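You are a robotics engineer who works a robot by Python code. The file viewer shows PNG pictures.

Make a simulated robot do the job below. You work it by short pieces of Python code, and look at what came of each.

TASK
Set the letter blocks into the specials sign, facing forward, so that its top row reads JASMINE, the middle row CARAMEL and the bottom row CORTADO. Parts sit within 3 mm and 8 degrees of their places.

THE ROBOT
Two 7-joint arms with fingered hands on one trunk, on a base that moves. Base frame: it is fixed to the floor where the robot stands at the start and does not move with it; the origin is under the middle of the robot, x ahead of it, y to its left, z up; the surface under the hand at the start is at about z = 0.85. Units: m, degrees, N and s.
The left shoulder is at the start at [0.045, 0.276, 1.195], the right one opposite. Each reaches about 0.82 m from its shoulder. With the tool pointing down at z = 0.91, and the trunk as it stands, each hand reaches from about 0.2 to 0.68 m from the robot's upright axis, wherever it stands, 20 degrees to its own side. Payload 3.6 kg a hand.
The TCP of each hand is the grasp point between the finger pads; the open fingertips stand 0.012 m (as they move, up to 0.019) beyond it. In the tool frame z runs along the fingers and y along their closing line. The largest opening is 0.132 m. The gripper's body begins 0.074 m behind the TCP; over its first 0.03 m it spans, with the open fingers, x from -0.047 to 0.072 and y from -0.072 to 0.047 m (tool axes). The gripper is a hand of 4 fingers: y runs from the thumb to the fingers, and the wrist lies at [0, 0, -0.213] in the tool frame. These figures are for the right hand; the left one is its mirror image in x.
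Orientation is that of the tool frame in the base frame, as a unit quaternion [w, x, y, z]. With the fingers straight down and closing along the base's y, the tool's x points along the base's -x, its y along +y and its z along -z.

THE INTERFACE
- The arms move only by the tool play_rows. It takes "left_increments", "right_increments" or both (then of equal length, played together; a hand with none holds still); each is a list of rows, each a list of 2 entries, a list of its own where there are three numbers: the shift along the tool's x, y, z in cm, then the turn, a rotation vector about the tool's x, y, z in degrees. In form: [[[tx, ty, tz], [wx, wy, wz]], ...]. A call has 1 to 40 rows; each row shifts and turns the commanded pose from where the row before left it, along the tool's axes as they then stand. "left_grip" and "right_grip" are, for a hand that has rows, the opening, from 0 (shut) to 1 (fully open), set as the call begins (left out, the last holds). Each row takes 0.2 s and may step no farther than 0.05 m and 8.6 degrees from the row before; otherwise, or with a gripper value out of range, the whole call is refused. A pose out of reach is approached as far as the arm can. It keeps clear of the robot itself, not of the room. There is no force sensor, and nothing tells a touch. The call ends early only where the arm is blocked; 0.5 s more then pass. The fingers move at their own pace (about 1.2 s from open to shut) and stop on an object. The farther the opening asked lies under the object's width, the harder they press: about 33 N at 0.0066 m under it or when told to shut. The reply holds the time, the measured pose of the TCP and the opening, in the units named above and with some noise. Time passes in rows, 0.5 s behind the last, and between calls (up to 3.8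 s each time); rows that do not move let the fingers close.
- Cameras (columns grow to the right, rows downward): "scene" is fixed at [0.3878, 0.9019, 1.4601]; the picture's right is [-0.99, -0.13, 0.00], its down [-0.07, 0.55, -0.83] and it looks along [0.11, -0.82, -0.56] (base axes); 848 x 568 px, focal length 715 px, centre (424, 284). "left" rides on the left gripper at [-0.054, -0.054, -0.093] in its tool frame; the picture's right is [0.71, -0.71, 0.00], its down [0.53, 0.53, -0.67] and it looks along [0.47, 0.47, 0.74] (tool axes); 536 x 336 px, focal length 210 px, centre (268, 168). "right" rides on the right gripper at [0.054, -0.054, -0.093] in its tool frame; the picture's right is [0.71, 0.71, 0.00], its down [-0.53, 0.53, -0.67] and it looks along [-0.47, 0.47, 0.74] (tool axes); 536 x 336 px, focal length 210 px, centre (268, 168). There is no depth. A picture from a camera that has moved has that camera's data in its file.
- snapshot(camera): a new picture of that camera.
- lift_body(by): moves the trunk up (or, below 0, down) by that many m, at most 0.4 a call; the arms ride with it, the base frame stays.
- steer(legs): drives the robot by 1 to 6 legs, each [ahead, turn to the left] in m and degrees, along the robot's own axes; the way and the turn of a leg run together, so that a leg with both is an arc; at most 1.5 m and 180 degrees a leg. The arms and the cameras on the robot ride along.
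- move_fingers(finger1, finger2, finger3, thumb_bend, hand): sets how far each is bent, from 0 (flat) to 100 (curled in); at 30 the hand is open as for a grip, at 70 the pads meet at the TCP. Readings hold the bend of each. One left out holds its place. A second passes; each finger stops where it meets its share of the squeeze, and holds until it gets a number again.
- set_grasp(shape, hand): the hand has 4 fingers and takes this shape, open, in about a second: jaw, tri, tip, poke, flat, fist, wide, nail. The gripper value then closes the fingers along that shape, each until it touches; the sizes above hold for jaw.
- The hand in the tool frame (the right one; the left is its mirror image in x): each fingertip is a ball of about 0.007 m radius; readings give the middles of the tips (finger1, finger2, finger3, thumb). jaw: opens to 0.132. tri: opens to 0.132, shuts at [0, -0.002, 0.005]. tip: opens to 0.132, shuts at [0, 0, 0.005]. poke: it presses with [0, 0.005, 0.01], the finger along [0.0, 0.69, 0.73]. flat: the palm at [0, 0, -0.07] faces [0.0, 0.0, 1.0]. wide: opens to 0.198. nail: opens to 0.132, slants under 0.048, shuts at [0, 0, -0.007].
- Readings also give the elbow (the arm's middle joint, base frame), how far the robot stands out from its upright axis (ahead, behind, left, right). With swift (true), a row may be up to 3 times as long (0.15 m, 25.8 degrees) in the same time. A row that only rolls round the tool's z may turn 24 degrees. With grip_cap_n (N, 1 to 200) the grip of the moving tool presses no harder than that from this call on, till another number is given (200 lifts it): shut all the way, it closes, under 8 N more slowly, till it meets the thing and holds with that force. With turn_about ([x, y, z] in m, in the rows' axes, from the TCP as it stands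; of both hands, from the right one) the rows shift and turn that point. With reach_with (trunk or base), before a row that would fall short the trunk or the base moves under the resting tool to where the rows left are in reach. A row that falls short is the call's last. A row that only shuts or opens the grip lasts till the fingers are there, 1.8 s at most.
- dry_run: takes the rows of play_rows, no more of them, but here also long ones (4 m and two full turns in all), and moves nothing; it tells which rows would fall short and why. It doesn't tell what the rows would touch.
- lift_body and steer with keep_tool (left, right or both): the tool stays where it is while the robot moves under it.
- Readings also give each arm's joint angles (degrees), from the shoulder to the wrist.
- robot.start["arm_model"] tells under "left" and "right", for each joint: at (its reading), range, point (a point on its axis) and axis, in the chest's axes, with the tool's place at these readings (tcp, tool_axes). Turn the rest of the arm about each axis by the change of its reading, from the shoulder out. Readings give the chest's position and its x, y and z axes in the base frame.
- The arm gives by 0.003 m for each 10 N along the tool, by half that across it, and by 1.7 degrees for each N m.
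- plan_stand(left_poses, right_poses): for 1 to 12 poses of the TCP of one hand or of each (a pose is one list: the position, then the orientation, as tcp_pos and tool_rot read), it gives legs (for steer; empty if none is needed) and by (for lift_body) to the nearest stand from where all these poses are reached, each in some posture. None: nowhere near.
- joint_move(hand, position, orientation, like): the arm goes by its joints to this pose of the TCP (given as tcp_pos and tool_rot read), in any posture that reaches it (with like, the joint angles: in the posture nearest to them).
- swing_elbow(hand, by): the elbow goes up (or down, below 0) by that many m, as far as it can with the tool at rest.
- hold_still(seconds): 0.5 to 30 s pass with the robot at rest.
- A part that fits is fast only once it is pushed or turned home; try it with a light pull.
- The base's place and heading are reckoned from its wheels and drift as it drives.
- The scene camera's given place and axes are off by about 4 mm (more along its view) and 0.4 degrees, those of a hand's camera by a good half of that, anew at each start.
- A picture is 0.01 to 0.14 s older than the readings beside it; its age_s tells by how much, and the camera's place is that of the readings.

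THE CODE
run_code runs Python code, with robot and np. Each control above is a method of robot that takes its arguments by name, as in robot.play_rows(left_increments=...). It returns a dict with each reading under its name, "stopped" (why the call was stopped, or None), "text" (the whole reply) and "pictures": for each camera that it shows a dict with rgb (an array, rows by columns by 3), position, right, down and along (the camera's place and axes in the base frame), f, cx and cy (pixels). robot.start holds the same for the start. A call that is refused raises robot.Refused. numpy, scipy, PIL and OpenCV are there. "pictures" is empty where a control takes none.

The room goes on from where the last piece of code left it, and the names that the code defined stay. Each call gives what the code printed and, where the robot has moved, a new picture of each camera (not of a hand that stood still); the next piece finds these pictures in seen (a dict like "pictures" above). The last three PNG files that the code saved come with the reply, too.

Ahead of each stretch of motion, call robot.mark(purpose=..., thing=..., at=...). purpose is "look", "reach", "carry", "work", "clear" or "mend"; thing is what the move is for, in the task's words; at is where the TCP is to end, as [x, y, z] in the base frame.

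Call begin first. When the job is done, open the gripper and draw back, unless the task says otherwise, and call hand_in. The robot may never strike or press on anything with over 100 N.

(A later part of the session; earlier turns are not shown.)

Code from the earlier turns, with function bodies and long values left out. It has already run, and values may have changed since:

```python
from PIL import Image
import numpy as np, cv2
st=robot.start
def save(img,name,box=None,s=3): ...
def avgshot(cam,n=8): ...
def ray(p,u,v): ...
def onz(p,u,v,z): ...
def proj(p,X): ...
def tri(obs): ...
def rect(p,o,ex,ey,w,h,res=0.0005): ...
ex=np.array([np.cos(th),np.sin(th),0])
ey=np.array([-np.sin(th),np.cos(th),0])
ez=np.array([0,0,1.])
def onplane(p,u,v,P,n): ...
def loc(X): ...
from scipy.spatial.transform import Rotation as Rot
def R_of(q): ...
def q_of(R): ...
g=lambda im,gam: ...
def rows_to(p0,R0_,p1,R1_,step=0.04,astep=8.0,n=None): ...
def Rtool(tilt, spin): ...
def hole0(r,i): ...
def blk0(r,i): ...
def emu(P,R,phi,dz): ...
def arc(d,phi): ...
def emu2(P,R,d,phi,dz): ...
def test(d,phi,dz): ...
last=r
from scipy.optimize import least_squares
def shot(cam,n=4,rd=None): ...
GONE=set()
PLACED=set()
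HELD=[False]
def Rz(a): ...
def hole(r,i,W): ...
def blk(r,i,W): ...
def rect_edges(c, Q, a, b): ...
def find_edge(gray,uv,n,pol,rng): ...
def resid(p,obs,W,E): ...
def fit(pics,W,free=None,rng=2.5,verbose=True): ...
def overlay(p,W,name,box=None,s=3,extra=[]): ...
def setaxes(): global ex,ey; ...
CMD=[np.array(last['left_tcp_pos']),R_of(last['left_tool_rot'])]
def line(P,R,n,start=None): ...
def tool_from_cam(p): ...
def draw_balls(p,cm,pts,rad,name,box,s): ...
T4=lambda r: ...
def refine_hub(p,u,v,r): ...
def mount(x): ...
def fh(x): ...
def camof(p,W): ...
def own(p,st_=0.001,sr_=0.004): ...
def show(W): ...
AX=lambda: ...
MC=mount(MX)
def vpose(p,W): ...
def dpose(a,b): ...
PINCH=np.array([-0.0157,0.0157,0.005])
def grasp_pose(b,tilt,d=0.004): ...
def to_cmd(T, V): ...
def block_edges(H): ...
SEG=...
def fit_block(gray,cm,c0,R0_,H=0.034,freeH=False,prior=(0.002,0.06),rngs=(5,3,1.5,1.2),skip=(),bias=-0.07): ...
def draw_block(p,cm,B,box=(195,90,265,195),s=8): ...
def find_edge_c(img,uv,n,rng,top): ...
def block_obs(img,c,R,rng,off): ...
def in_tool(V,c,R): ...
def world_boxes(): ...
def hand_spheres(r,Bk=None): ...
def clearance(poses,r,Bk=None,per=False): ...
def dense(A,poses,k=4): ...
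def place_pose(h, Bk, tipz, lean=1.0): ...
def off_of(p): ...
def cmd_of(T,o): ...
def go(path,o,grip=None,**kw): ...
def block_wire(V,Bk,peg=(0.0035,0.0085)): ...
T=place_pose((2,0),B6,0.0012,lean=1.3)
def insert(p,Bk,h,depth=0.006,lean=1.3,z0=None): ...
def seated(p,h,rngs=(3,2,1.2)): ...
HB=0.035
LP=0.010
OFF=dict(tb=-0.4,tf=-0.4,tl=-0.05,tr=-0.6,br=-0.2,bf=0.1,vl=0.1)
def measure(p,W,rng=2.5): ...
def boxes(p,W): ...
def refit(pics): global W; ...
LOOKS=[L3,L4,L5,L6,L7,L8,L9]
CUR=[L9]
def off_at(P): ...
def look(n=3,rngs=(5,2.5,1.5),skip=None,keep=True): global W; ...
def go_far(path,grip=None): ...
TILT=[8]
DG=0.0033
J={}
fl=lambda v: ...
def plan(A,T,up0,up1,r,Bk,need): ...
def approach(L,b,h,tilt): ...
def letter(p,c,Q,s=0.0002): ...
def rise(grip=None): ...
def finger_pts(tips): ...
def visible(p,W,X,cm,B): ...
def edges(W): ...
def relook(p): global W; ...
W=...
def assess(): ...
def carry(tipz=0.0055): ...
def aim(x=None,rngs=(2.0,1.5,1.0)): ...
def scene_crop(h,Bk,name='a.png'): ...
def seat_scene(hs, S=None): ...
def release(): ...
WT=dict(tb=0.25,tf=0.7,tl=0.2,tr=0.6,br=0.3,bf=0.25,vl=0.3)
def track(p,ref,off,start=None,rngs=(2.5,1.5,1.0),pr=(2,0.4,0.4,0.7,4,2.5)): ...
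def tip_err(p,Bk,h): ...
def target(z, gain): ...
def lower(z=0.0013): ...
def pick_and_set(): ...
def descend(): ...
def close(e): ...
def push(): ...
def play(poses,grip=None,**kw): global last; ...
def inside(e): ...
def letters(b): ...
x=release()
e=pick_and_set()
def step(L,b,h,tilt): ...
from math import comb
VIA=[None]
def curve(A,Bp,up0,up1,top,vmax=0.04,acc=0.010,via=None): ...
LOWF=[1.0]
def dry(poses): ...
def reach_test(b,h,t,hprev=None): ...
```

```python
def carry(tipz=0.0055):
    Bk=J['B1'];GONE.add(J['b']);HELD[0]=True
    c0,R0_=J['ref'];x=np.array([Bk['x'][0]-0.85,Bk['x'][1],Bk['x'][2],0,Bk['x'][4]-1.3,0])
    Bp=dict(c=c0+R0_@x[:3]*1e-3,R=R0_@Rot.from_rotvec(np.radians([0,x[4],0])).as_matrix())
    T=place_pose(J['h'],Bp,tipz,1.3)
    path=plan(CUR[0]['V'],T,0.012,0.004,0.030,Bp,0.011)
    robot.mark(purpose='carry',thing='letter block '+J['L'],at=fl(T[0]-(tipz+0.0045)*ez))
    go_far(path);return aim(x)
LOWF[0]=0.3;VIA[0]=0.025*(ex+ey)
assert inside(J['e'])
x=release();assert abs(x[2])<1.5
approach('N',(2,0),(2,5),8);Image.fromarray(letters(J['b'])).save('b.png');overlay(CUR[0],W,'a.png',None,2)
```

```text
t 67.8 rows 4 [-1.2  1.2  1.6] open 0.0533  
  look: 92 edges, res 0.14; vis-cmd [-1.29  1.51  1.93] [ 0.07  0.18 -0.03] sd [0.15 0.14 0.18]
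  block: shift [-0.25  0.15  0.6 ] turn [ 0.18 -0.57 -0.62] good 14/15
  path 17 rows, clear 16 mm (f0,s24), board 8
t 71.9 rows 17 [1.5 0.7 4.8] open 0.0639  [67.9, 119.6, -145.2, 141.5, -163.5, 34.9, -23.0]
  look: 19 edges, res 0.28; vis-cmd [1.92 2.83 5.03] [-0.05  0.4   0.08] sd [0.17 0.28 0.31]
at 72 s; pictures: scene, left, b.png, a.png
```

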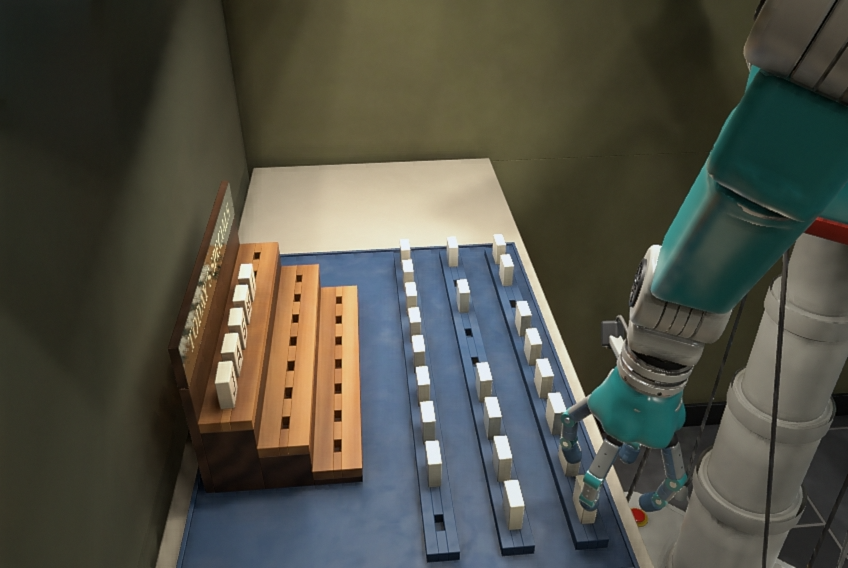

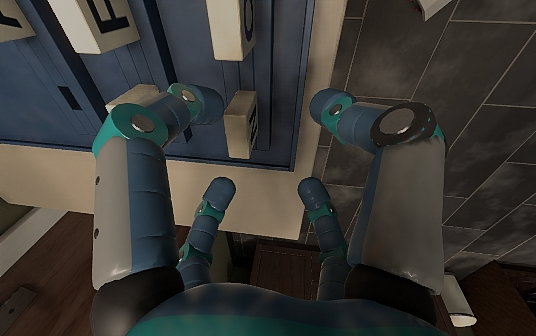

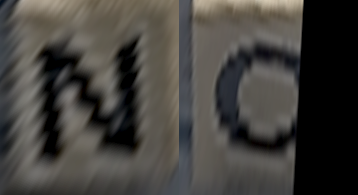

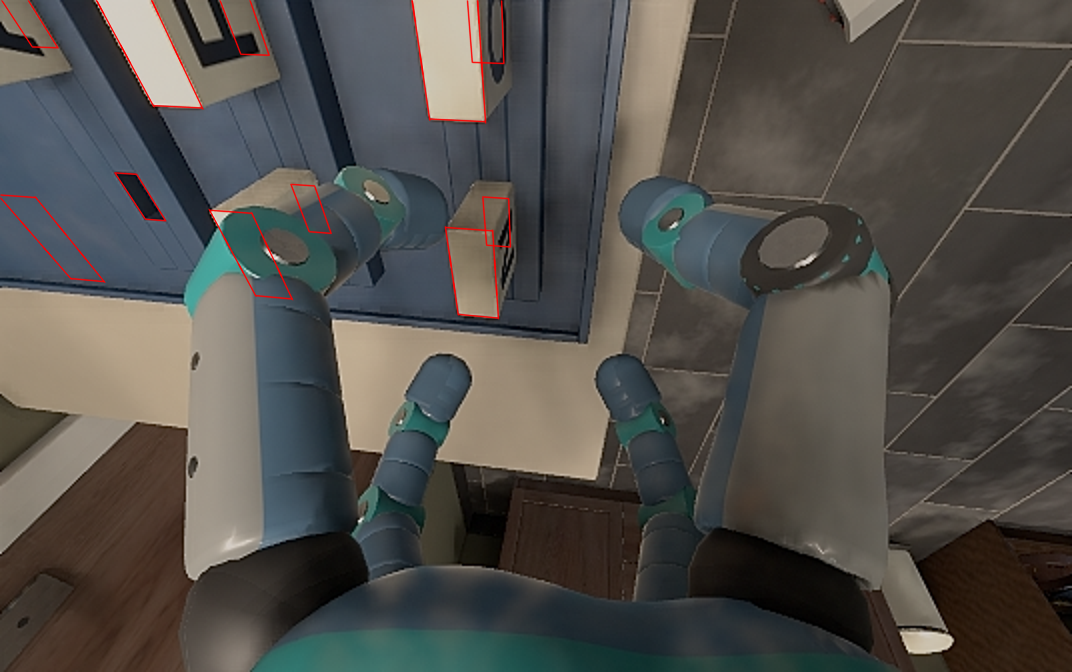

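```python
G,R=grasp_pose(J['b'],8,DG);print(dry([cmd_of((G+z*ez,R),off_of(CUR[0])) for z in (0.009,0.002,0)]))
e=descend();print(last['left_joint angles'],last['left_elbow'])
Bk=dict(zip('cR',in_tool((G,R),blk(*J['b'],W),AX())));GONE.add(J['b'])
T=place_pose(J['h'],Bk,0.0055,-1.0)
for via in (0.025*(ex+ey),0.05*ex+0.04*ey):
    VIA[0]=via;p2=plan(CUR[0]['V'],T,0.012,0.004,0.03,Bk,0.011);print(dry([cmd_of(q,off_of(CUR[0])) for q in p2]))
GONE.discard(J['b'])
```

```text
left hand would fall short: row 1, 2 (row 1: joint 3, 5 at its end (1 is at the shoulder); short by 0.012 m and 1.0 degrees; another posture of the ar
t 72.2 rows 3 [ 3.4  2.2 20.4] open 0.0639  
Traceback (most recent call last):
  File "code40", line 3, in <module>
    e=descend();print(last['left_joint angles'],last['left_elbow'])
  File "code36", line 4, in descend
    go([(T[0]+z*ez,T[1]) for z in (0.009,0.0025,0)],o);look();return assess()
    ~~^^^^^^^^^^^^^^^^^^^^^^^^^^^^^^^^^^^^^^^^^^^^^^^^
  File "code22", line 62, in go
    def go(path,o,grip=None,**kw): return play([cmd_of(T,o) for T in path],grip,**kw)
                                          ~~~~^^^^^^^^^^^^^^^^^^^^^^^^^^^^^^^^^^^^^^^
  File "code36", line 27, in play
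    assert not last['stopped'] and np.linalg.norm(m-p)<0.008,last['text']
           ^^^^^^^^^^^^^^^^^^^^^^^^^^^^^^^^^^^^^^^^^^^^^^^^^
AssertionError: clock: 72.2
left_tcp_pos: [0.267, 0.416, 0.9242]
left_tool_rot: [0.057, 0.269, 0.961, 0.033]
left_opening: 0.0639
left_shape: jaw
left_bend: [51.0, 51.0, 50.0, 50.0]
left_fingertips: [[-0.0385, 0.0001, 0.0052], [0.0003, 0.0379, 0.0046], [0.0393, -0.0005, 0.0058], [-0.0003, -0.0387, 0.005]]
left_joint angles: [68.0, 119.4, -145.5, 141.5, -163.9, 35.0, -22.5]
left_elbow: [0.2217, 0.5436, 1.3936]
left hand out of reach, approached as far as the arm can: row 1 (row 1: joint 3, 5 at its end (1 is at the shoulder); short by 0.011 m and 1.0 degrees)
right_tcp_pos: [0.2602, -0.1469, 1.339]
right_tool_rot: [-0.002, 0.252, 0.968, 0.0]
right_opening: 0.1318
right_shape: jaw
right_bend: [30.0, 30.0, 30.0, 30.0]
right_fingertips: [[0.0715, 0.0003, 0.0049], [-0.0004, 0.0727, 0.0052], [-0.0719, 0.0002, 0.0053], [-0.0005, -0.0734, 0.0055]]
right_joint angles: [105.7, 25.2, -48.8, 87.5, 107.7, -115.2, 2.2]
right_elbow: [0.1195, -0.3604, 1.4236]
left joints allow a turn about the tool's z of: [150.0, -190.0]
trunk travel left (down, up): [-0.57, 0.106]
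robot x, y, heading: [-0.046, 0.0328, -29.1]
stands out: [0.435, 0.258, 0.642, 0.348]
chest position: [-0.0444, 0.0339, 1.2915]
chest axes: [[0.8738, -0.4862, -0.0035], [0.4862, 0.8738, -0.0001], [0.0031, -0.0016, 1.0]]
at 72 s; pictures: scene
```

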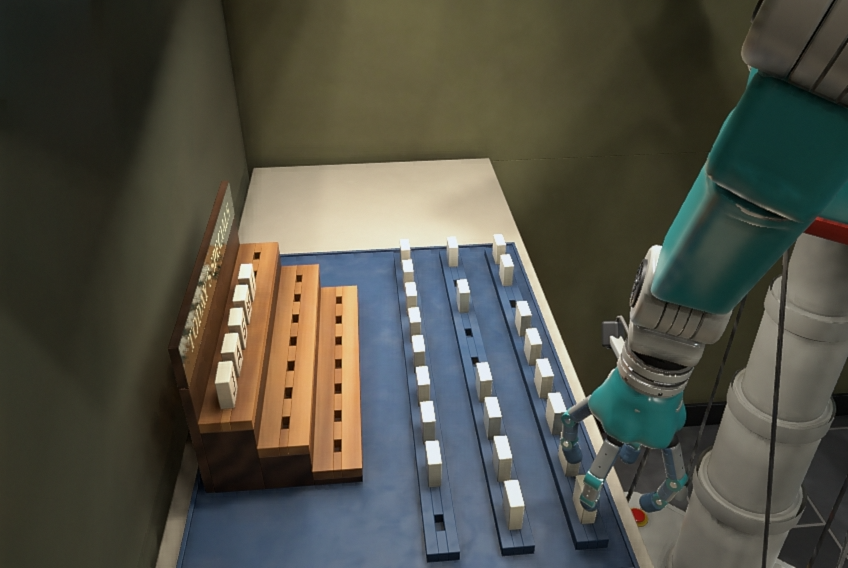

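```python
AM=st['arm_model']['left'];q0=np.array(AM['at']);PT=np.array(AM['point']);AXS=np.array(AM['axis']);AXS/=np.linalg.norm(AXS,axis=1)[:,None];RNG=np.array(AM['range'])
def fk(q,rd=None):
    rd=rd or last;R=np.eye(3);t=np.zeros(3);el=None
    for i in range(7):
        if i==3: el=R@PT[3]+t
        Ri=Rot.from_rotvec(AXS[i]*np.radians(q[i]-q0[i])).as_matrix();t=t+R@(PT[i]-Ri@PT[i]);R=R@Ri
    C=np.array(rd['chest axes']).T;c=np.array(rd['chest position'])
    return c+C@(R@np.array(AM['tcp'])+t),C@R@np.array(AM['tool_axes']).T,c+C@el
qn=np.array(last['left_joint angles']);f=fk(qn);print(f[0],f[2],last['left_tcp_pos'],last['left_elbow'])
bias=np.array(last['left_tcp_pos'])-f[0]
def ik(T,q,j3):
    def r(q):
        p,R,_=fk(q);return np.r_[(p+bias-T[0])*1000,np.degrees(Rot.from_matrix(R@T[1].T).as_rotvec())*3,q[2]-j3]
    return least_squares(r,q).x
for nm,T in [('now',(np.array(last['left_tcp_pos']),R)),('grasp',(G,R)),('lift',(G+0.04*ez,R))]:
    q=qn
    for j3 in (-145,-140,-130,-120,-110,-100):
        q=ik(T,q,j3);print(nm,np.round(q),np.round(fk(q)[2],3))
print(robot.dry_run(left_increments=[[[0,0,0],[0,0,0]]])['text'])
print(np.round(np.array(last['left_tcp_pos'])+np.array(last['left_fingertips'])@R_of(last['left_tool_rot']).T,4))
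```

```text
[0.2657482  0.41773996 0.92543108] [0.21979793 0.54434996 1.39266276] [0.267, 0.416, 0.9242] [0.2217, 0.5436, 1.3936]
now [  67.  119. -145.  142. -166.   35.  -21.] [0.221 0.544 1.393]
now [  62.  118. -140.  142. -167.   35.  -19.] [0.227 0.541 1.394]
now [  51.  117. -130.  142. -169.   34.  -15.] [0.235 0.538 1.396]
now [  41.  116. -120.  143. -170.   34.  -13.] [0.241 0.535 1.398]
now [  31.  116. -110.  143. -170.   34.  -11.] [0.246 0.533 1.399]
now [  21.  115. -100.  143. -171.   34.   -9.] [0.25 0.53 1.4 ]
grasp [  63.  112. -145.  140. -175.   35.   -9.] [0.253 0.535 1.38 ]
grasp [  58.  112. -140.  140. -175.   35.   -9.] [0.254 0.534 1.38 ]
grasp [  48.  112. -130.  140. -175.   35.   -8.] [0.256 0.534 1.381]
grasp [  39.  112. -120.  141. -175.   35.   -7.] [0.257 0.533 1.381]
grasp [  29.  112. -110.  141. -174.   35.   -7.] [0.258 0.533 1.381]
grasp [  20.  112. -100.  141. -174.   35.   -6.] [0.259 0.532 1.381]
lift [  73.  130. -145.  145. -152.   37.  -40.] [0.167 0.554 1.401]
lift [  66.  127. -140.  145. -155.   36.  -35.] [0.182 0.549 1.408]
lift [  54.  124. -130.  145. -160.   34.  -27.] [0.202 0.542 1.415]
lift [  43.  122. -120.  146. -163.   33.  -21.] [0.216 0.536 1.42 ]
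lift [  33.  121. -110.  146. -165.   32.  -17.] [0.226 0.531 1.423]
lift [  22.  121. -100.  146. -167.   32.  -13.] [0.235 0.526 1.425]
every row is in reach
left fingertips at the last pose, as now bent (base frame): [[0.299, 0.396, 0.922], [0.286, 0.448, 0.922], [0.234, 0.436, 0.914], [0.247, 0.382, 0.915]]
[[0.3004 0.3962 0.9226]
 [0.2868 0.4486 0.9232]
 [0.2341 0.4362 0.9148]
 [0.248  0.383  0.9156]]
at 72 s; pictures: scene
```

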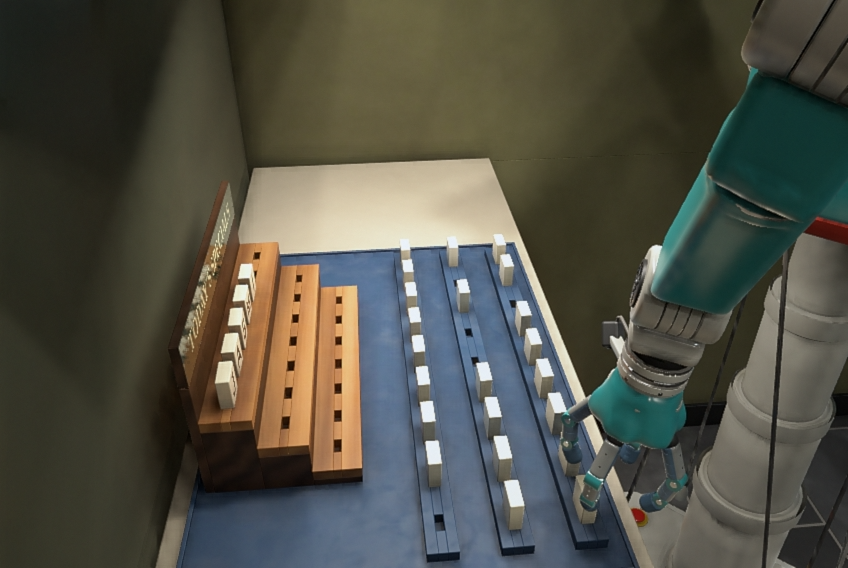

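```python
rs=np.random.RandomState(0)
def sols(T,n=60):
    out=[]
    for k in range(n):
        q=np.clip(qn+rs.randn(7)*[30,20,35,5,30,15,30],RNG[:,0]+1,RNG[:,1]-1)
        def r(q):
            p,R,_=fk(q);return np.r_[(p+bias-T[0])*1000,np.degrees(Rot.from_matrix(R@T[1].T).as_rotvec())*3]
        s=least_squares(r,q,bounds=(RNG[:,0],RNG[:,1]),max_nfev=30)
        if s.cost<0.01: out.append(s.x)
    return sorted(out,key=lambda q:fk(q)[2][2])
for t in (8,5):
    S_=sols(grasp_pose((2,0),t,DG),30);print(t)
    for q in S_[::max(1,len(S_)//10)]: print(np.round(q),np.round(fk(q)[2],3))
```

```text
8
5
[  68.  114. -147.  138. -164.   32.  -19.] [0.245 0.538 1.383]
[  68.  114. -147.  138. -164.   32.  -19.] [0.245 0.538 1.383]
[  68.  114. -147.  138. -164.   32.  -19.] [0.245 0.538 1.383]
[  68.  114. -147.  138. -164.   32.  -19.] [0.245 0.538 1.383]
at 72 s; pictures: none, as the robot has not moved
```

```python
import re,ast
def true_cmd():
    # dither the rounded fingertip printout of dry runs
    Rm=R_of(last['left_tool_rot']);acc=[]
    for k in range(10):
        d=np.ones(3)*(k-4.5)*0.0001
        tx=robot.dry_run(left_increments=[[fl(Rm.T@d*100),[0,0,0]]])['text']
        acc.append(np.array(ast.literal_eval(re.search(r'\(base frame\): (\[\[.*\]\])',tx).group(1)))-d)
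    X=np.mean(acc,0);T_=np.array(last['left_fingertips'])
    return X.mean(0)-Rm@T_.mean(0)
tc=true_cmd();print(tc,last['left_tcp_pos'])
const=np.mean([p['tcp0' if 'tcp0' in p else 'tcp']-p['cmd'][0] for p in LOOKS[:-1]],0);print(const@AX()*1000)
CMD[0]=tc-const;CMD[1]=CUR[0]['cmd'][1]
LOOKS.pop()
p=look(keep=False)
for t in (3,2,0):
    G,R=grasp_pose((2,0),t,DG);o=off_at(G)
    path=line(G+0.004*ez,R,4,p['V'])+[(G,R)]
    Bk=dict(zip('cR',in_tool((G,R),blk(2,0,W),AX())));GONE.add((2,0))
    T=place_pose(J['h'],Bk,0.0055,0.0);VIA[0]=0.025*(ex+ey)
    try: p2=plan((G,R),T,0.012,0.004,0.03,Bk,0.011)
    finally: GONE.discard((2,0))
    print(t,dry([cmd_of(q,o) for q in path+p2]),clearance([place_pose(J['h'],Bk,0.0,0.0)],0.0335))
    print([np.round(q) for q in sols((G,R),8)][::3])
```

```text
[0.26611821 0.41555813 0.92372691] [0.267, 0.416, 0.9242]
[-1.5476053   0.58428906  1.58034473]
  look: 20 edges, res 0.28; vis-cmd [-0.18  2.32  2.7 ] [0.03 0.39 0.06] sd [0.17 0.28 0.3 ]
  path 20 rows, clear 12 mm (blk,s24), board 5
3 every row is in reach [(np.float64(0.002756376044258743), 'f1', 's24')]
[]
  path 20 rows, clear 12 mm (blk,s24), board 4
2 every row is in reach [(np.float64(0.002737434334795774), 'f1', 's24')]
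[array([  46.,  114., -123.,  138., -155.,   30.,  -25.])]
  path 20 rows, clear 12 mm (blk,s24), board 3
0 every row is in reach [(np.float64(0.0025046421832314435), 'f0', 'board')]
[array([  72.,  116., -147.,  136., -145.,   30.,  -37.])]
at 72 s; pictures: scene
```

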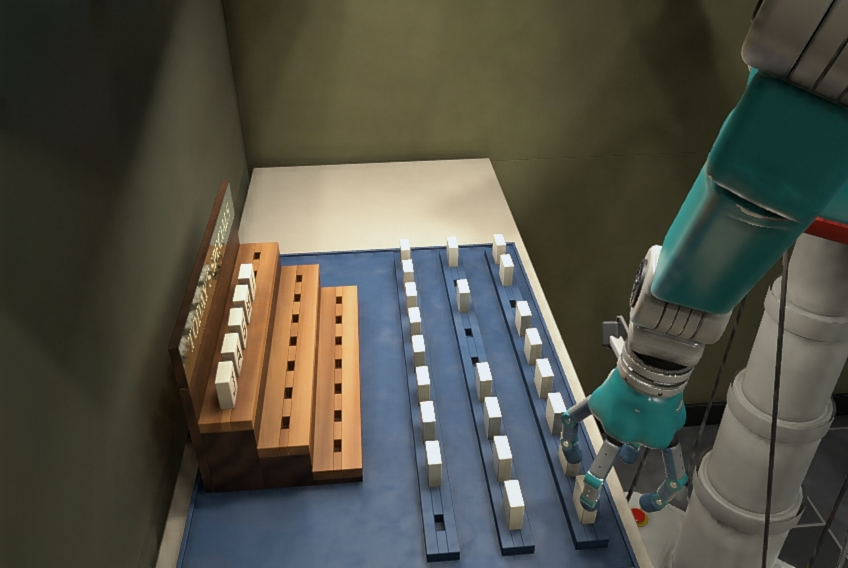

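```python
TILT[0]=2;G,R=grasp_pose((2,0),2,DG)
robot.mark(purpose='reach',thing='letter block N',at=fl(G))
o=off_of(CUR[0]);path=line(G+0.003*ez,R,4,CUR[0]['V'])+[(G,R)]
print(clearance(path,0.0383));assert 'every' in dry([cmd_of(q,o) for q in path])
go(path,o);look();e=assess();print(last['left_joint angles'])
Image.fromarray(draw_block(CUR[0],MC,J['B0'])).save('a.png')
```

```text
[(np.float64(0.009891236856068766), 'f0', 'b20'), (np.float64(0.006399126172409643), 'f0', 'b20'), (np.float64(0.004614647592510017), 'f0', 'b20'), (np.float64(0.004582103450900934), 'f1', 'b20'), (np.float64(0.0045821034509009205), 'f1', 'b20')]
t 73.6 rows 5 [-1.1  2.5  2.1] open 0.0639  
  look: 24 edges, res 0.24; vis-cmd [-0.08  2.74  2.  ] [-0.08  0.26 -0.16] sd [0.12 0.23 0.23]
  block: shift [ 0.18  0.11 -0.03] turn [ 0.02 -0.05 -0.64] good 15/16
  to grasp pose [ 0.07 -0.31  0.67] [0.1  0.14 0.22]
[60.0, 113.7, -137.1, 137.6, -155.4, 30.5, -25.3]
at 74 s; pictures: scene, left, a.png
```

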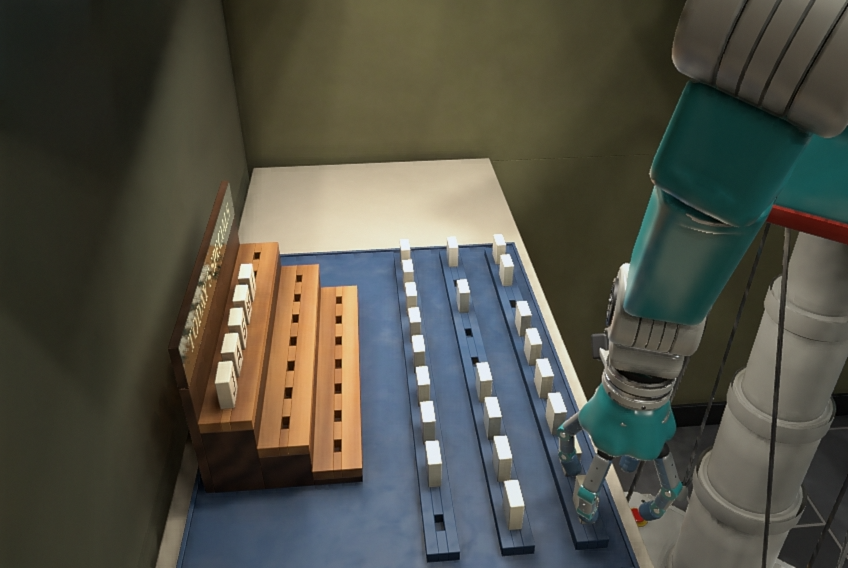

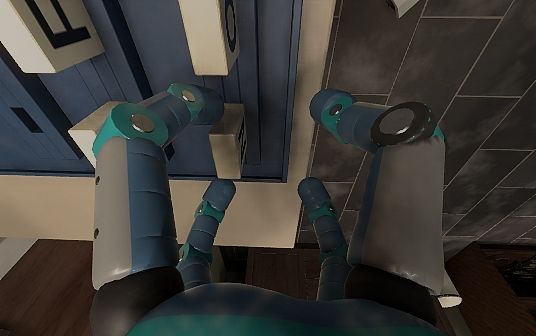

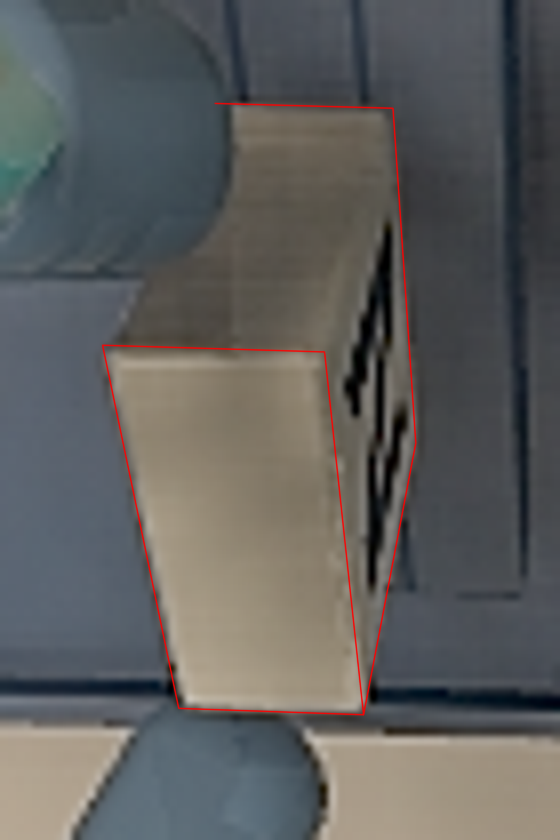

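```python
close(e);assert J['B1']['good']>=9
e=carry(0.0055);scene_crop(J['h'],J['B2']);print(clearance([CUR[0]['V']],0.0335))
```

```text
t 74.9 rows 1 [-1.4  2.5  2.3] open 0.0442  
  look: 16 edges, res 0.31; vis-cmd [-0.62  2.56  2.52] [-0.14  0.31 -0.12] sd [0.14 0.22 0.3 ]
  block: shift [-1.25  0.2   0.08] turn [-0.2  -3.74 -0.05] good 14/15
  tips [30.7 31.7 25.7 28.4] pinch depth 3.5
Traceback (most recent call last):
  File "code45", line 3, in <module>
    e=carry(0.0055);scene_crop(J['h'],J['B2']);print(clearance([CUR[0]['V']],0.0335))
  File "code39", line 7, in carry
    path=plan(CUR[0]['V'],T,0.012,0.004,0.030,Bp,0.011)
  File "code29", line 42, in plan
    else: raise RuntimeError('no path %s %s'%(m,mb))
          ^^^^^^^^^^^^^^^^^^^^^^^^^^^^^^^^^^^^^^^^^^
RuntimeError: no path (np.float64(0.0713257765247776), 'blk', 'b21') (np.float64(0.0012274343948120124), 'f0', 'board')
at 75 s; pictures: scene, left
```

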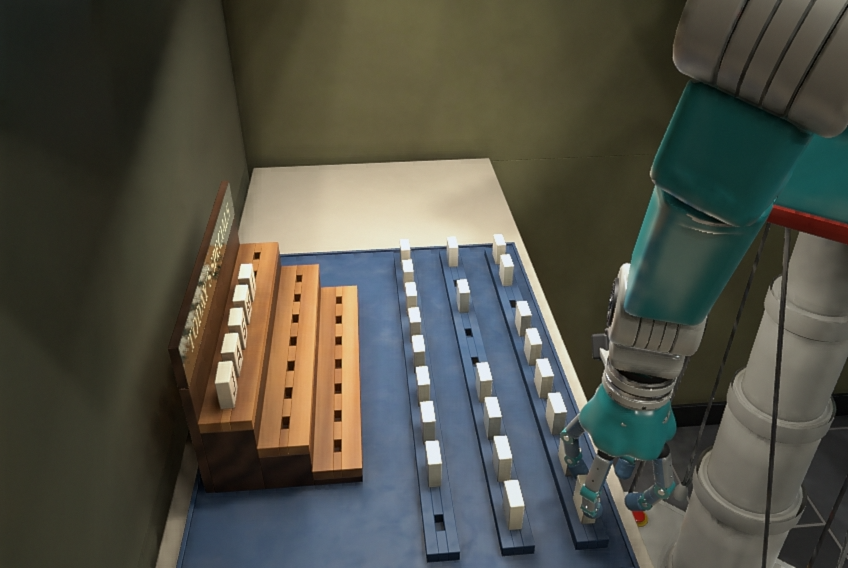

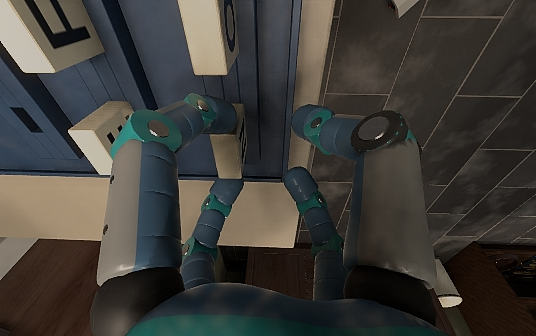

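```python
GONE.discard(J['b']);HELD[0]=False
p=look(skip=J['b'],keep=False);B=track(p,J['ref'],OFF,start=J['B1']['x']);B_=track(p,J['ref'],OFF,start=np.array([-1.3,0,0,0,-1.5,0.]),rngs=(1.5,1.0))
Image.fromarray(np.hstack([draw_block(J['pre'],MC,J['B0']),draw_block(J['shut'],MC,J['B1']),draw_block(p,MC,B)])).save('a.png')
c0,R0_=J['ref']
for inl in (-2.5,-4,-5):
    Bp=dict(c=c0+R0_@[-0.002,0,0],R=R0_@Rot.from_rotvec(np.radians([0,inl,0])).as_matrix())
    P_,rad,nm=hand_spheres(0.0335)
    for lean in (1.3,3,4):
        T=place_pose(J['h'],Bp,-0.005,lean);print(inl,lean,round((0.026-((T[0]+P_@T[1].T-hole(2,5,W))@ex+rad).max())*1000,1))
```

```text
look: 16 edges, res 0.30; vis-cmd [-0.63  2.56  2.53] [-0.15  0.31 -0.12] sd [0.14 0.22 0.3 ]
  block: shift [-1.22  0.21  0.05] turn [-0.2  -3.66 -0.33] good 13/14
  block: shift [-1.13  0.17  0.06] turn [-0.15 -1.04  0.08] good 16/16
-2.5 1.3 2.5
-2.5 3 5.0
-2.5 4 6.5
-4 1.3 1.5
-4 3 4.0
-4 4 5.4
-5 1.3 0.9
-5 3 3.3
-5 4 4.8
at 75 s; pictures: a.png
```

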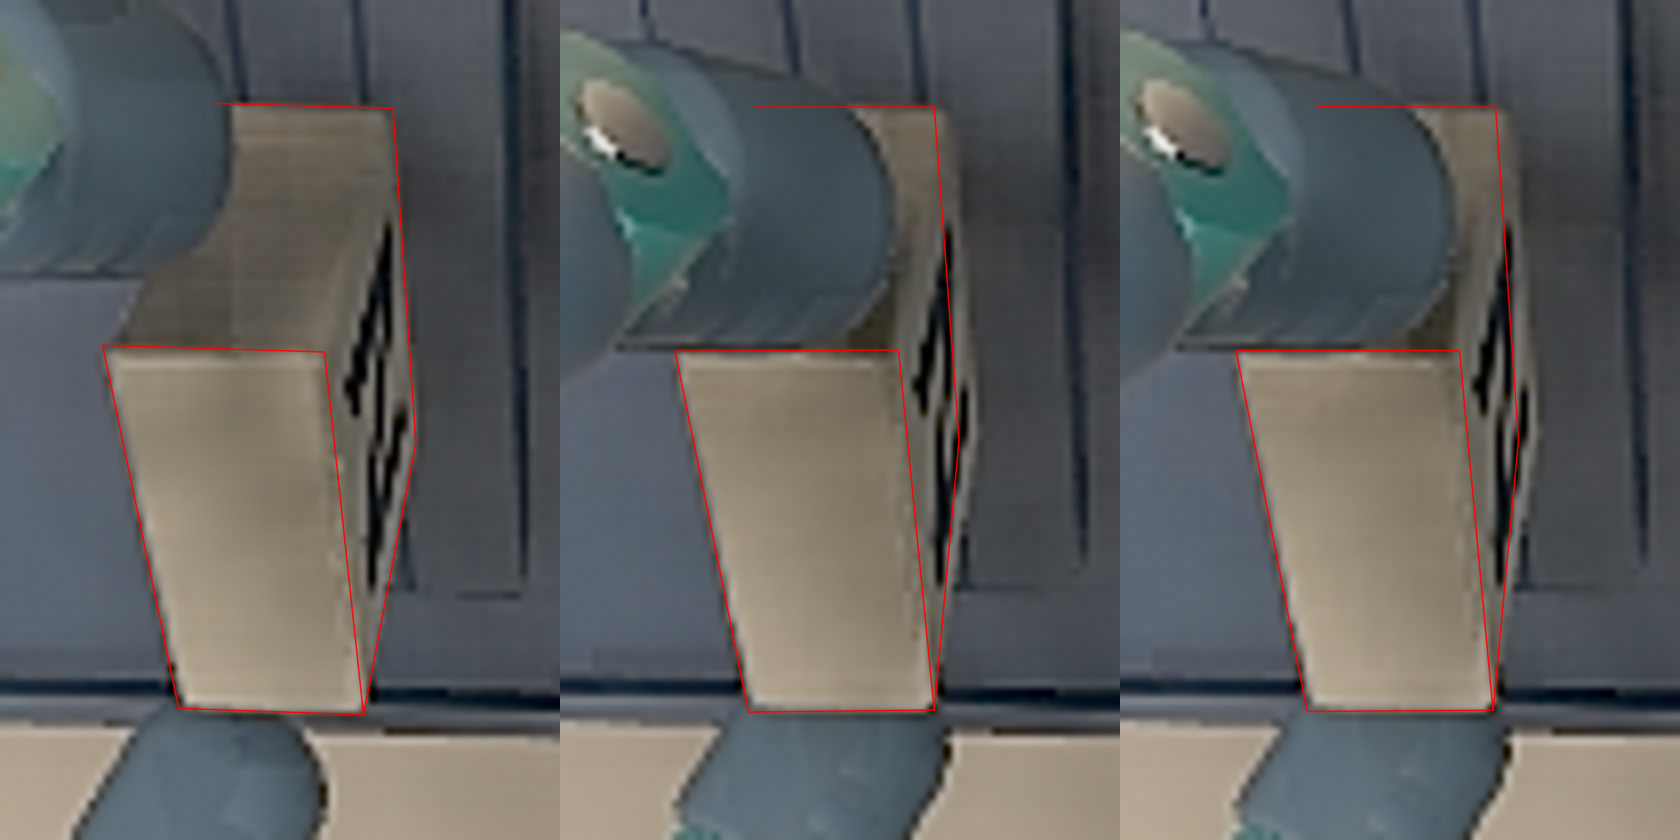

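```python
SEG['bf']=[(.04,.14),(.14,.24),(.24,.34)];SEG['br']=[(.06,.2),(.2,.36)];SEG['vl']=[(.1,.4),(.4,.7)];WT['vl']=0.5
LEAN=[3.0]
def target(z,gain):
    p=CUR[0];Bk=J['B2'];V=p['V'];Q=Rz(W['syaw']);d=np.array([0,-LEAN[0],0])-J['a'];d=np.sign(d)*np.maximum(abs(d)-0.8,0)
    R=Rot.from_rotvec(Q@np.radians(d)).as_matrix()@V[1]
    e=J['e'][:2]*1e-3;rest=np.sign(e)*np.minimum(abs(e)*(1-gain),0.0003)
    return hole(*J['h'],W)+Q@[rest[0],rest[1],z]-R@(Bk['c']+Bk['R']@[0,0,-HB-LP]),R
def carry(tipz=0.0055):
    Bk=J['B1'];GONE.add(J['b']);HELD[0]=True
    c0,R0_=J['ref'];x=np.array([Bk['x'][0]-0.85,Bk['x'][1],Bk['x'][2],0,Bk['x'][4]-1.3,0])
    Bp=dict(c=c0+R0_@x[:3]*1e-3,R=R0_@Rot.from_rotvec(np.radians([0,x[4],0])).as_matrix())
    T=place_pose(J['h'],Bp,tipz,LEAN[0])
    path=plan(CUR[0]['V'],T,0.012,0.004,0.030,Bp,0.011)
    robot.mark(purpose='carry',thing='letter block '+J['L'],at=fl(T[0]-(tipz+0.0045)*ez))
    go_far(path);return aim(x,rngs=(3,1.5,1.0))
for s0 in (-3.7,-1.5,0.5): J['B1']=track(p,J['ref'],OFF,start=np.array([-1.3,0,0,0,s0,0.]))
e=carry(0.0055);scene_crop(J['h'],J['B2']);print(clearance([CUR[0]['V']],0.0335))
```

```text
block: shift [-1.13  0.2   0.03] turn [-0.07 -1.3   0.13] good 16/16
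  block: shift [-1.13  0.2   0.03] turn [-0.07 -1.3   0.12] good 16/16
  block: shift [-1.13  0.2   0.03] turn [-0.07 -1.3   0.14] good 16/16
  path 20 rows, clear 12 mm (blk,s24), board 5
t 79.5 rows 20 [-1.   1.7 -1. ] open 0.045  [78.7, 59.1, -97.4, 53.3, -71.6, 68.8, -85.9]
  look: 97 edges, res 0.17; vis-cmd [-0.93  0.59 -0.65] [ 0.25  0.42 -0.31] sd [0.13 0.14 0.15]
  block: shift [-1.66  0.27 -0.06] turn [ 0.02 -2.6   0.15] good 13/14
  PEG TIP [0.43 0.07 2.86] angles [ 0.24 -2.7  -0.09]
[(np.float64(0.0045503255393755816), 'f0', 'board')]
at 80 s; pictures: scene, left, a.png
```

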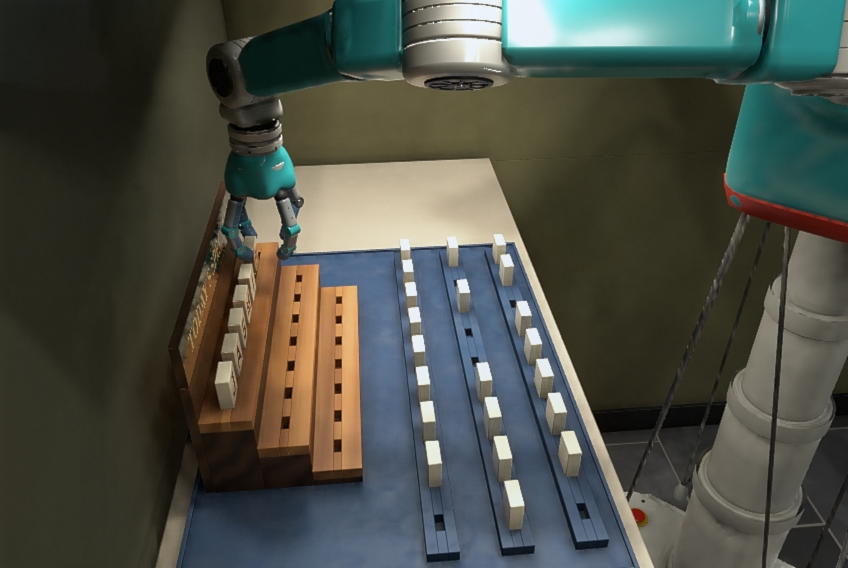

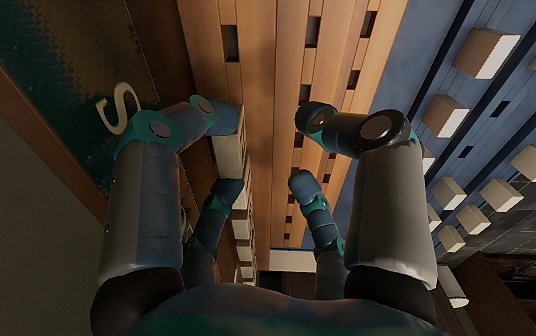

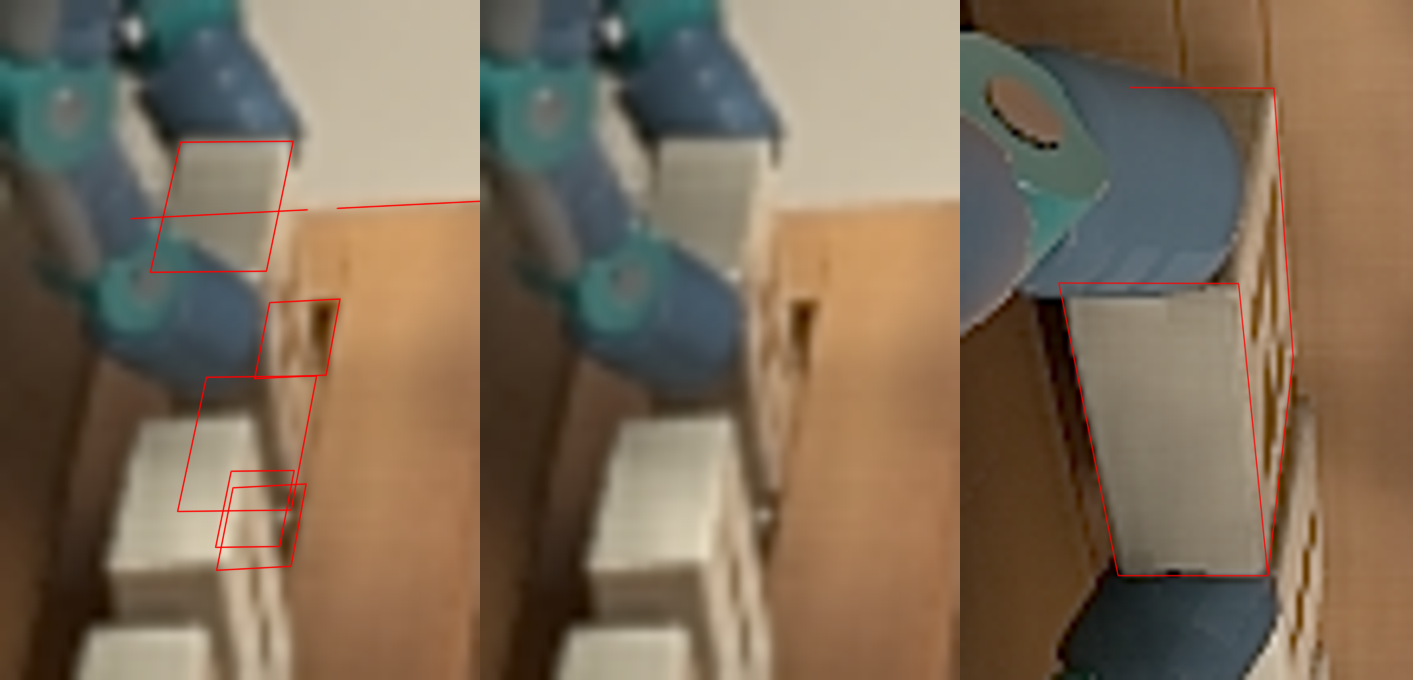

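```python
def push():
    depth=float(np.clip(LP-J['d']-0.002,0.0037,0.0052)) if J['h'][1]>0 else 0.0085;J['depth']=depth
    T=target(0,0.65);z0=J['e'][2]*1e-3
    zs=[0.0006,-0.002,-depth] if z0<0.0035 else [0.0025,0.0005,-0.002,-depth]
    if z0<0: zs=[-depth]
    go([(T[0]+z*ez,T[1]) for z in zs],off_of(CUR[0]));return aim(rngs=(3,1.5,1.0))
e=push();print(inside(e),last['left_joint angles']);scene_crop(J['h'],J['B2'])
```

```text
t 80.8 rows 3 [-0.9  1.6  0.2] open 0.0454  
  look: 96 edges, res 0.18; vis-cmd [-0.75  0.31 -0.34] [ 0.21  0.45 -0.32] sd [0.12 0.13 0.14]
  block: shift [-1.63  0.31 -0.05] turn [ 0.03 -2.5   0.21] good 13/14
  PEG TIP [ 0.26 -0.23 -4.17] angles [ 0.21 -2.58 -0.04]
True [78.1, 58.7, -97.4, 52.8, -71.7, 68.2, -86.0]
at 81 s; pictures: scene, left, a.png
```

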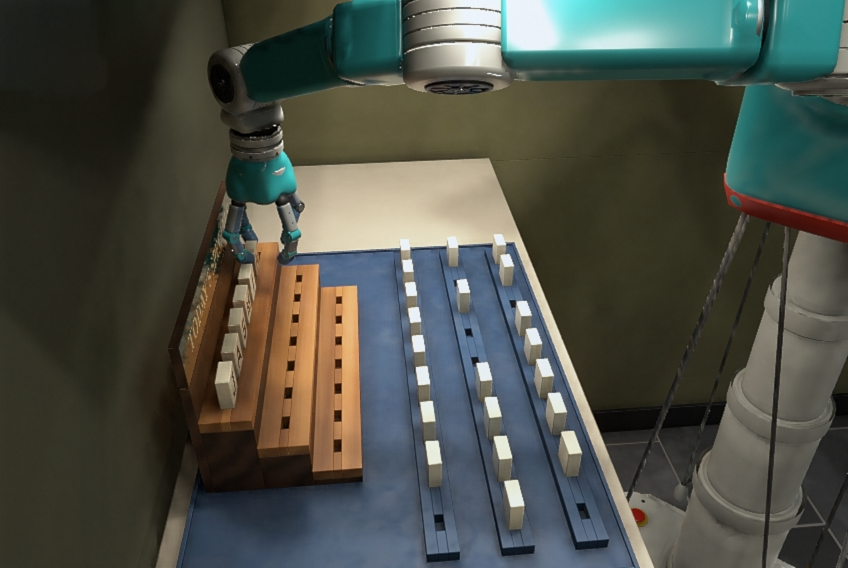

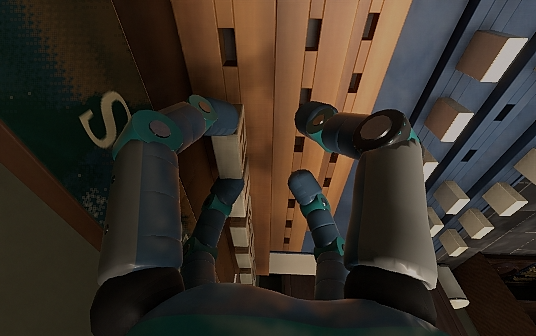

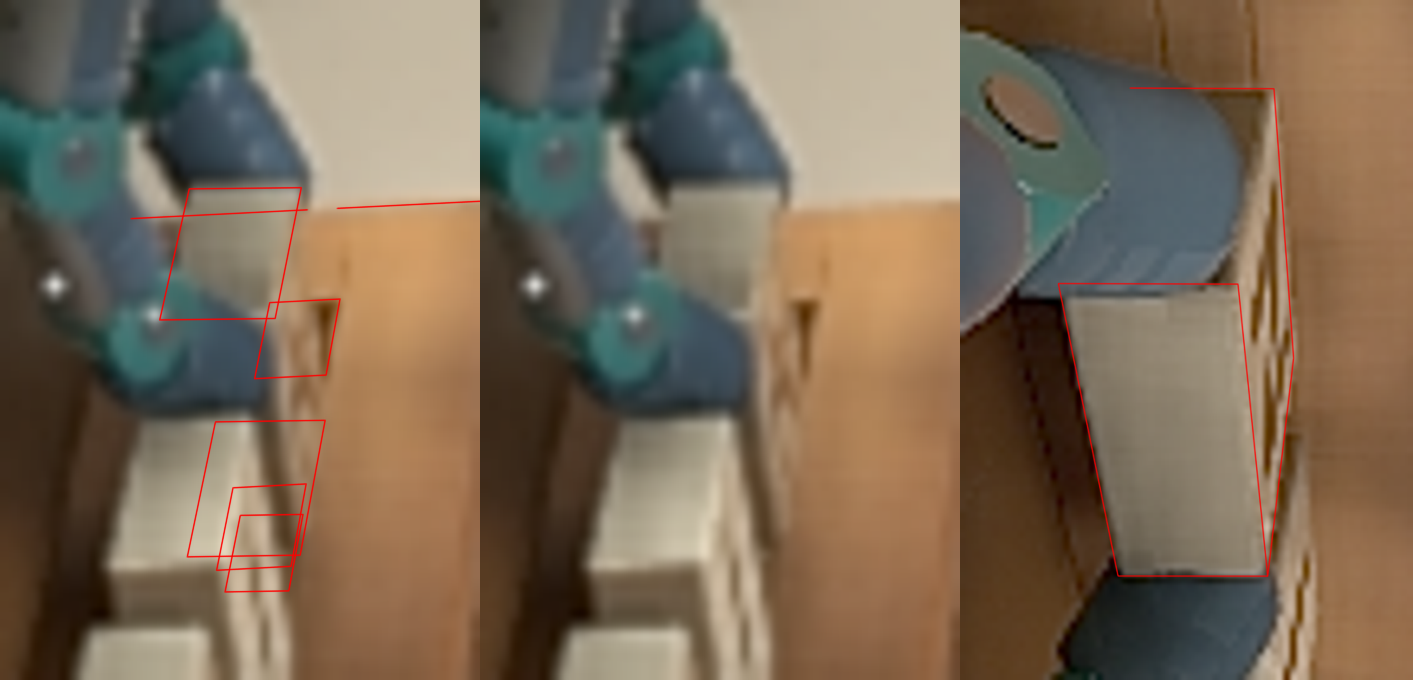

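```python
VIA[0]=None;LEAN[0]=1.8
_go=go
def go(path,o,grip=None,**kw):
    tx=dry([cmd_of(T,o) for T in path]);assert 'every row' in tx,tx
    return _go(path,o,grip,**kw)
step('E',(0,8),(2,6),8)
```

```text
t 82.3 rows 4 [-0.1 -0.   0.3] open 0.0533  
  look: 96 edges, res 0.16; vis-cmd [-0.8  -0.62  0.43] [ 0.24  0.39 -0.31] sd [0.14 0.16 0.16]
  block: shift [-0.27 -0.23  0.2 ] turn [-0.1  -0.68  0.11] good 14/14
  path 12 rows, clear 17 mm (f1,s25), board 7
t 85.1 rows 12 [-1.6  1.8 -0.3] open 0.063  [82.3, 41.4, -105.9, 81.7, -92.9, 56.9, -32.8]
  look: 40 edges, res 0.28; vis-cmd [-1.97  1.51  1.47] [-0.11  0.53  0.17] sd [0.22 0.2  0.16]
t 86.0 rows 3 [-2.2  1.8 -0.1] open 0.063  
  look: 35 edges, res 0.20; vis-cmd [-1.87  1.1   1.65] [-0.29  0.62 -0.1 ] sd [0.16 0.21 0.13]
  block: shift [ 0.14 -0.14 -0.01] turn [-0.   -0.02 -0.15] good 15/15
  to grasp pose [0.04 0.27 0.6 ] [ 0.18 -0.08  0.27]
t 87.3 rows 1 [-2.3  1.7  0.1] open 0.0458  
  look: 25 edges, res 0.12; vis-cmd [-1.85  1.01  1.84] [-0.35  0.59 -0.1 ] sd [0.29 0.29 0.15]
  block: shift [-0.66 -0.05  0.01] turn [-0.42 -0.55  0.05] good 16/16
  tips [30.8 30.7 28.3 29.1] pinch depth 3.7
  path 12 rows, clear 12 mm (blk,step2), board 9
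t 90.1 rows 12 [-0.8  0.8  0.1] open 0.0458  [80.4, 54.5, -98.1, 53.5, -77.1, 65.0, -78.8]
  look: 73 edges, res 0.17; vis-cmd [-0.33  0.98  0.56] [ 0.01  0.25 -0.06] sd [0.25 0.26 0.22]
  block: shift [-1.54 -0.39  0.07] turn [-0.29 -1.54  0.31] good 15/15
  PEG TIP [0.38 0.19 5.53] angles [-0.46 -1.6   0.53]
t 91.2 rows 4 [-0.9 -0.4 -0.2] open 0.0458  
  look: 66 edges, res 0.14; vis-cmd [-0.85 -0.01  0.49] [ 0.06  0.26 -0.  ] sd [0.21 0.24 0.21]
  block: shift [-1.6  -0.07  0.03] turn [ 0.07 -2.38 -0.38] good 15/15
  PEG TIP [ 0.21 -0.29 -4.35] angles [-0.06 -2.44 -0.1 ]
inside True
at 91 s; pictures: scene, left, b.png, a.png
```

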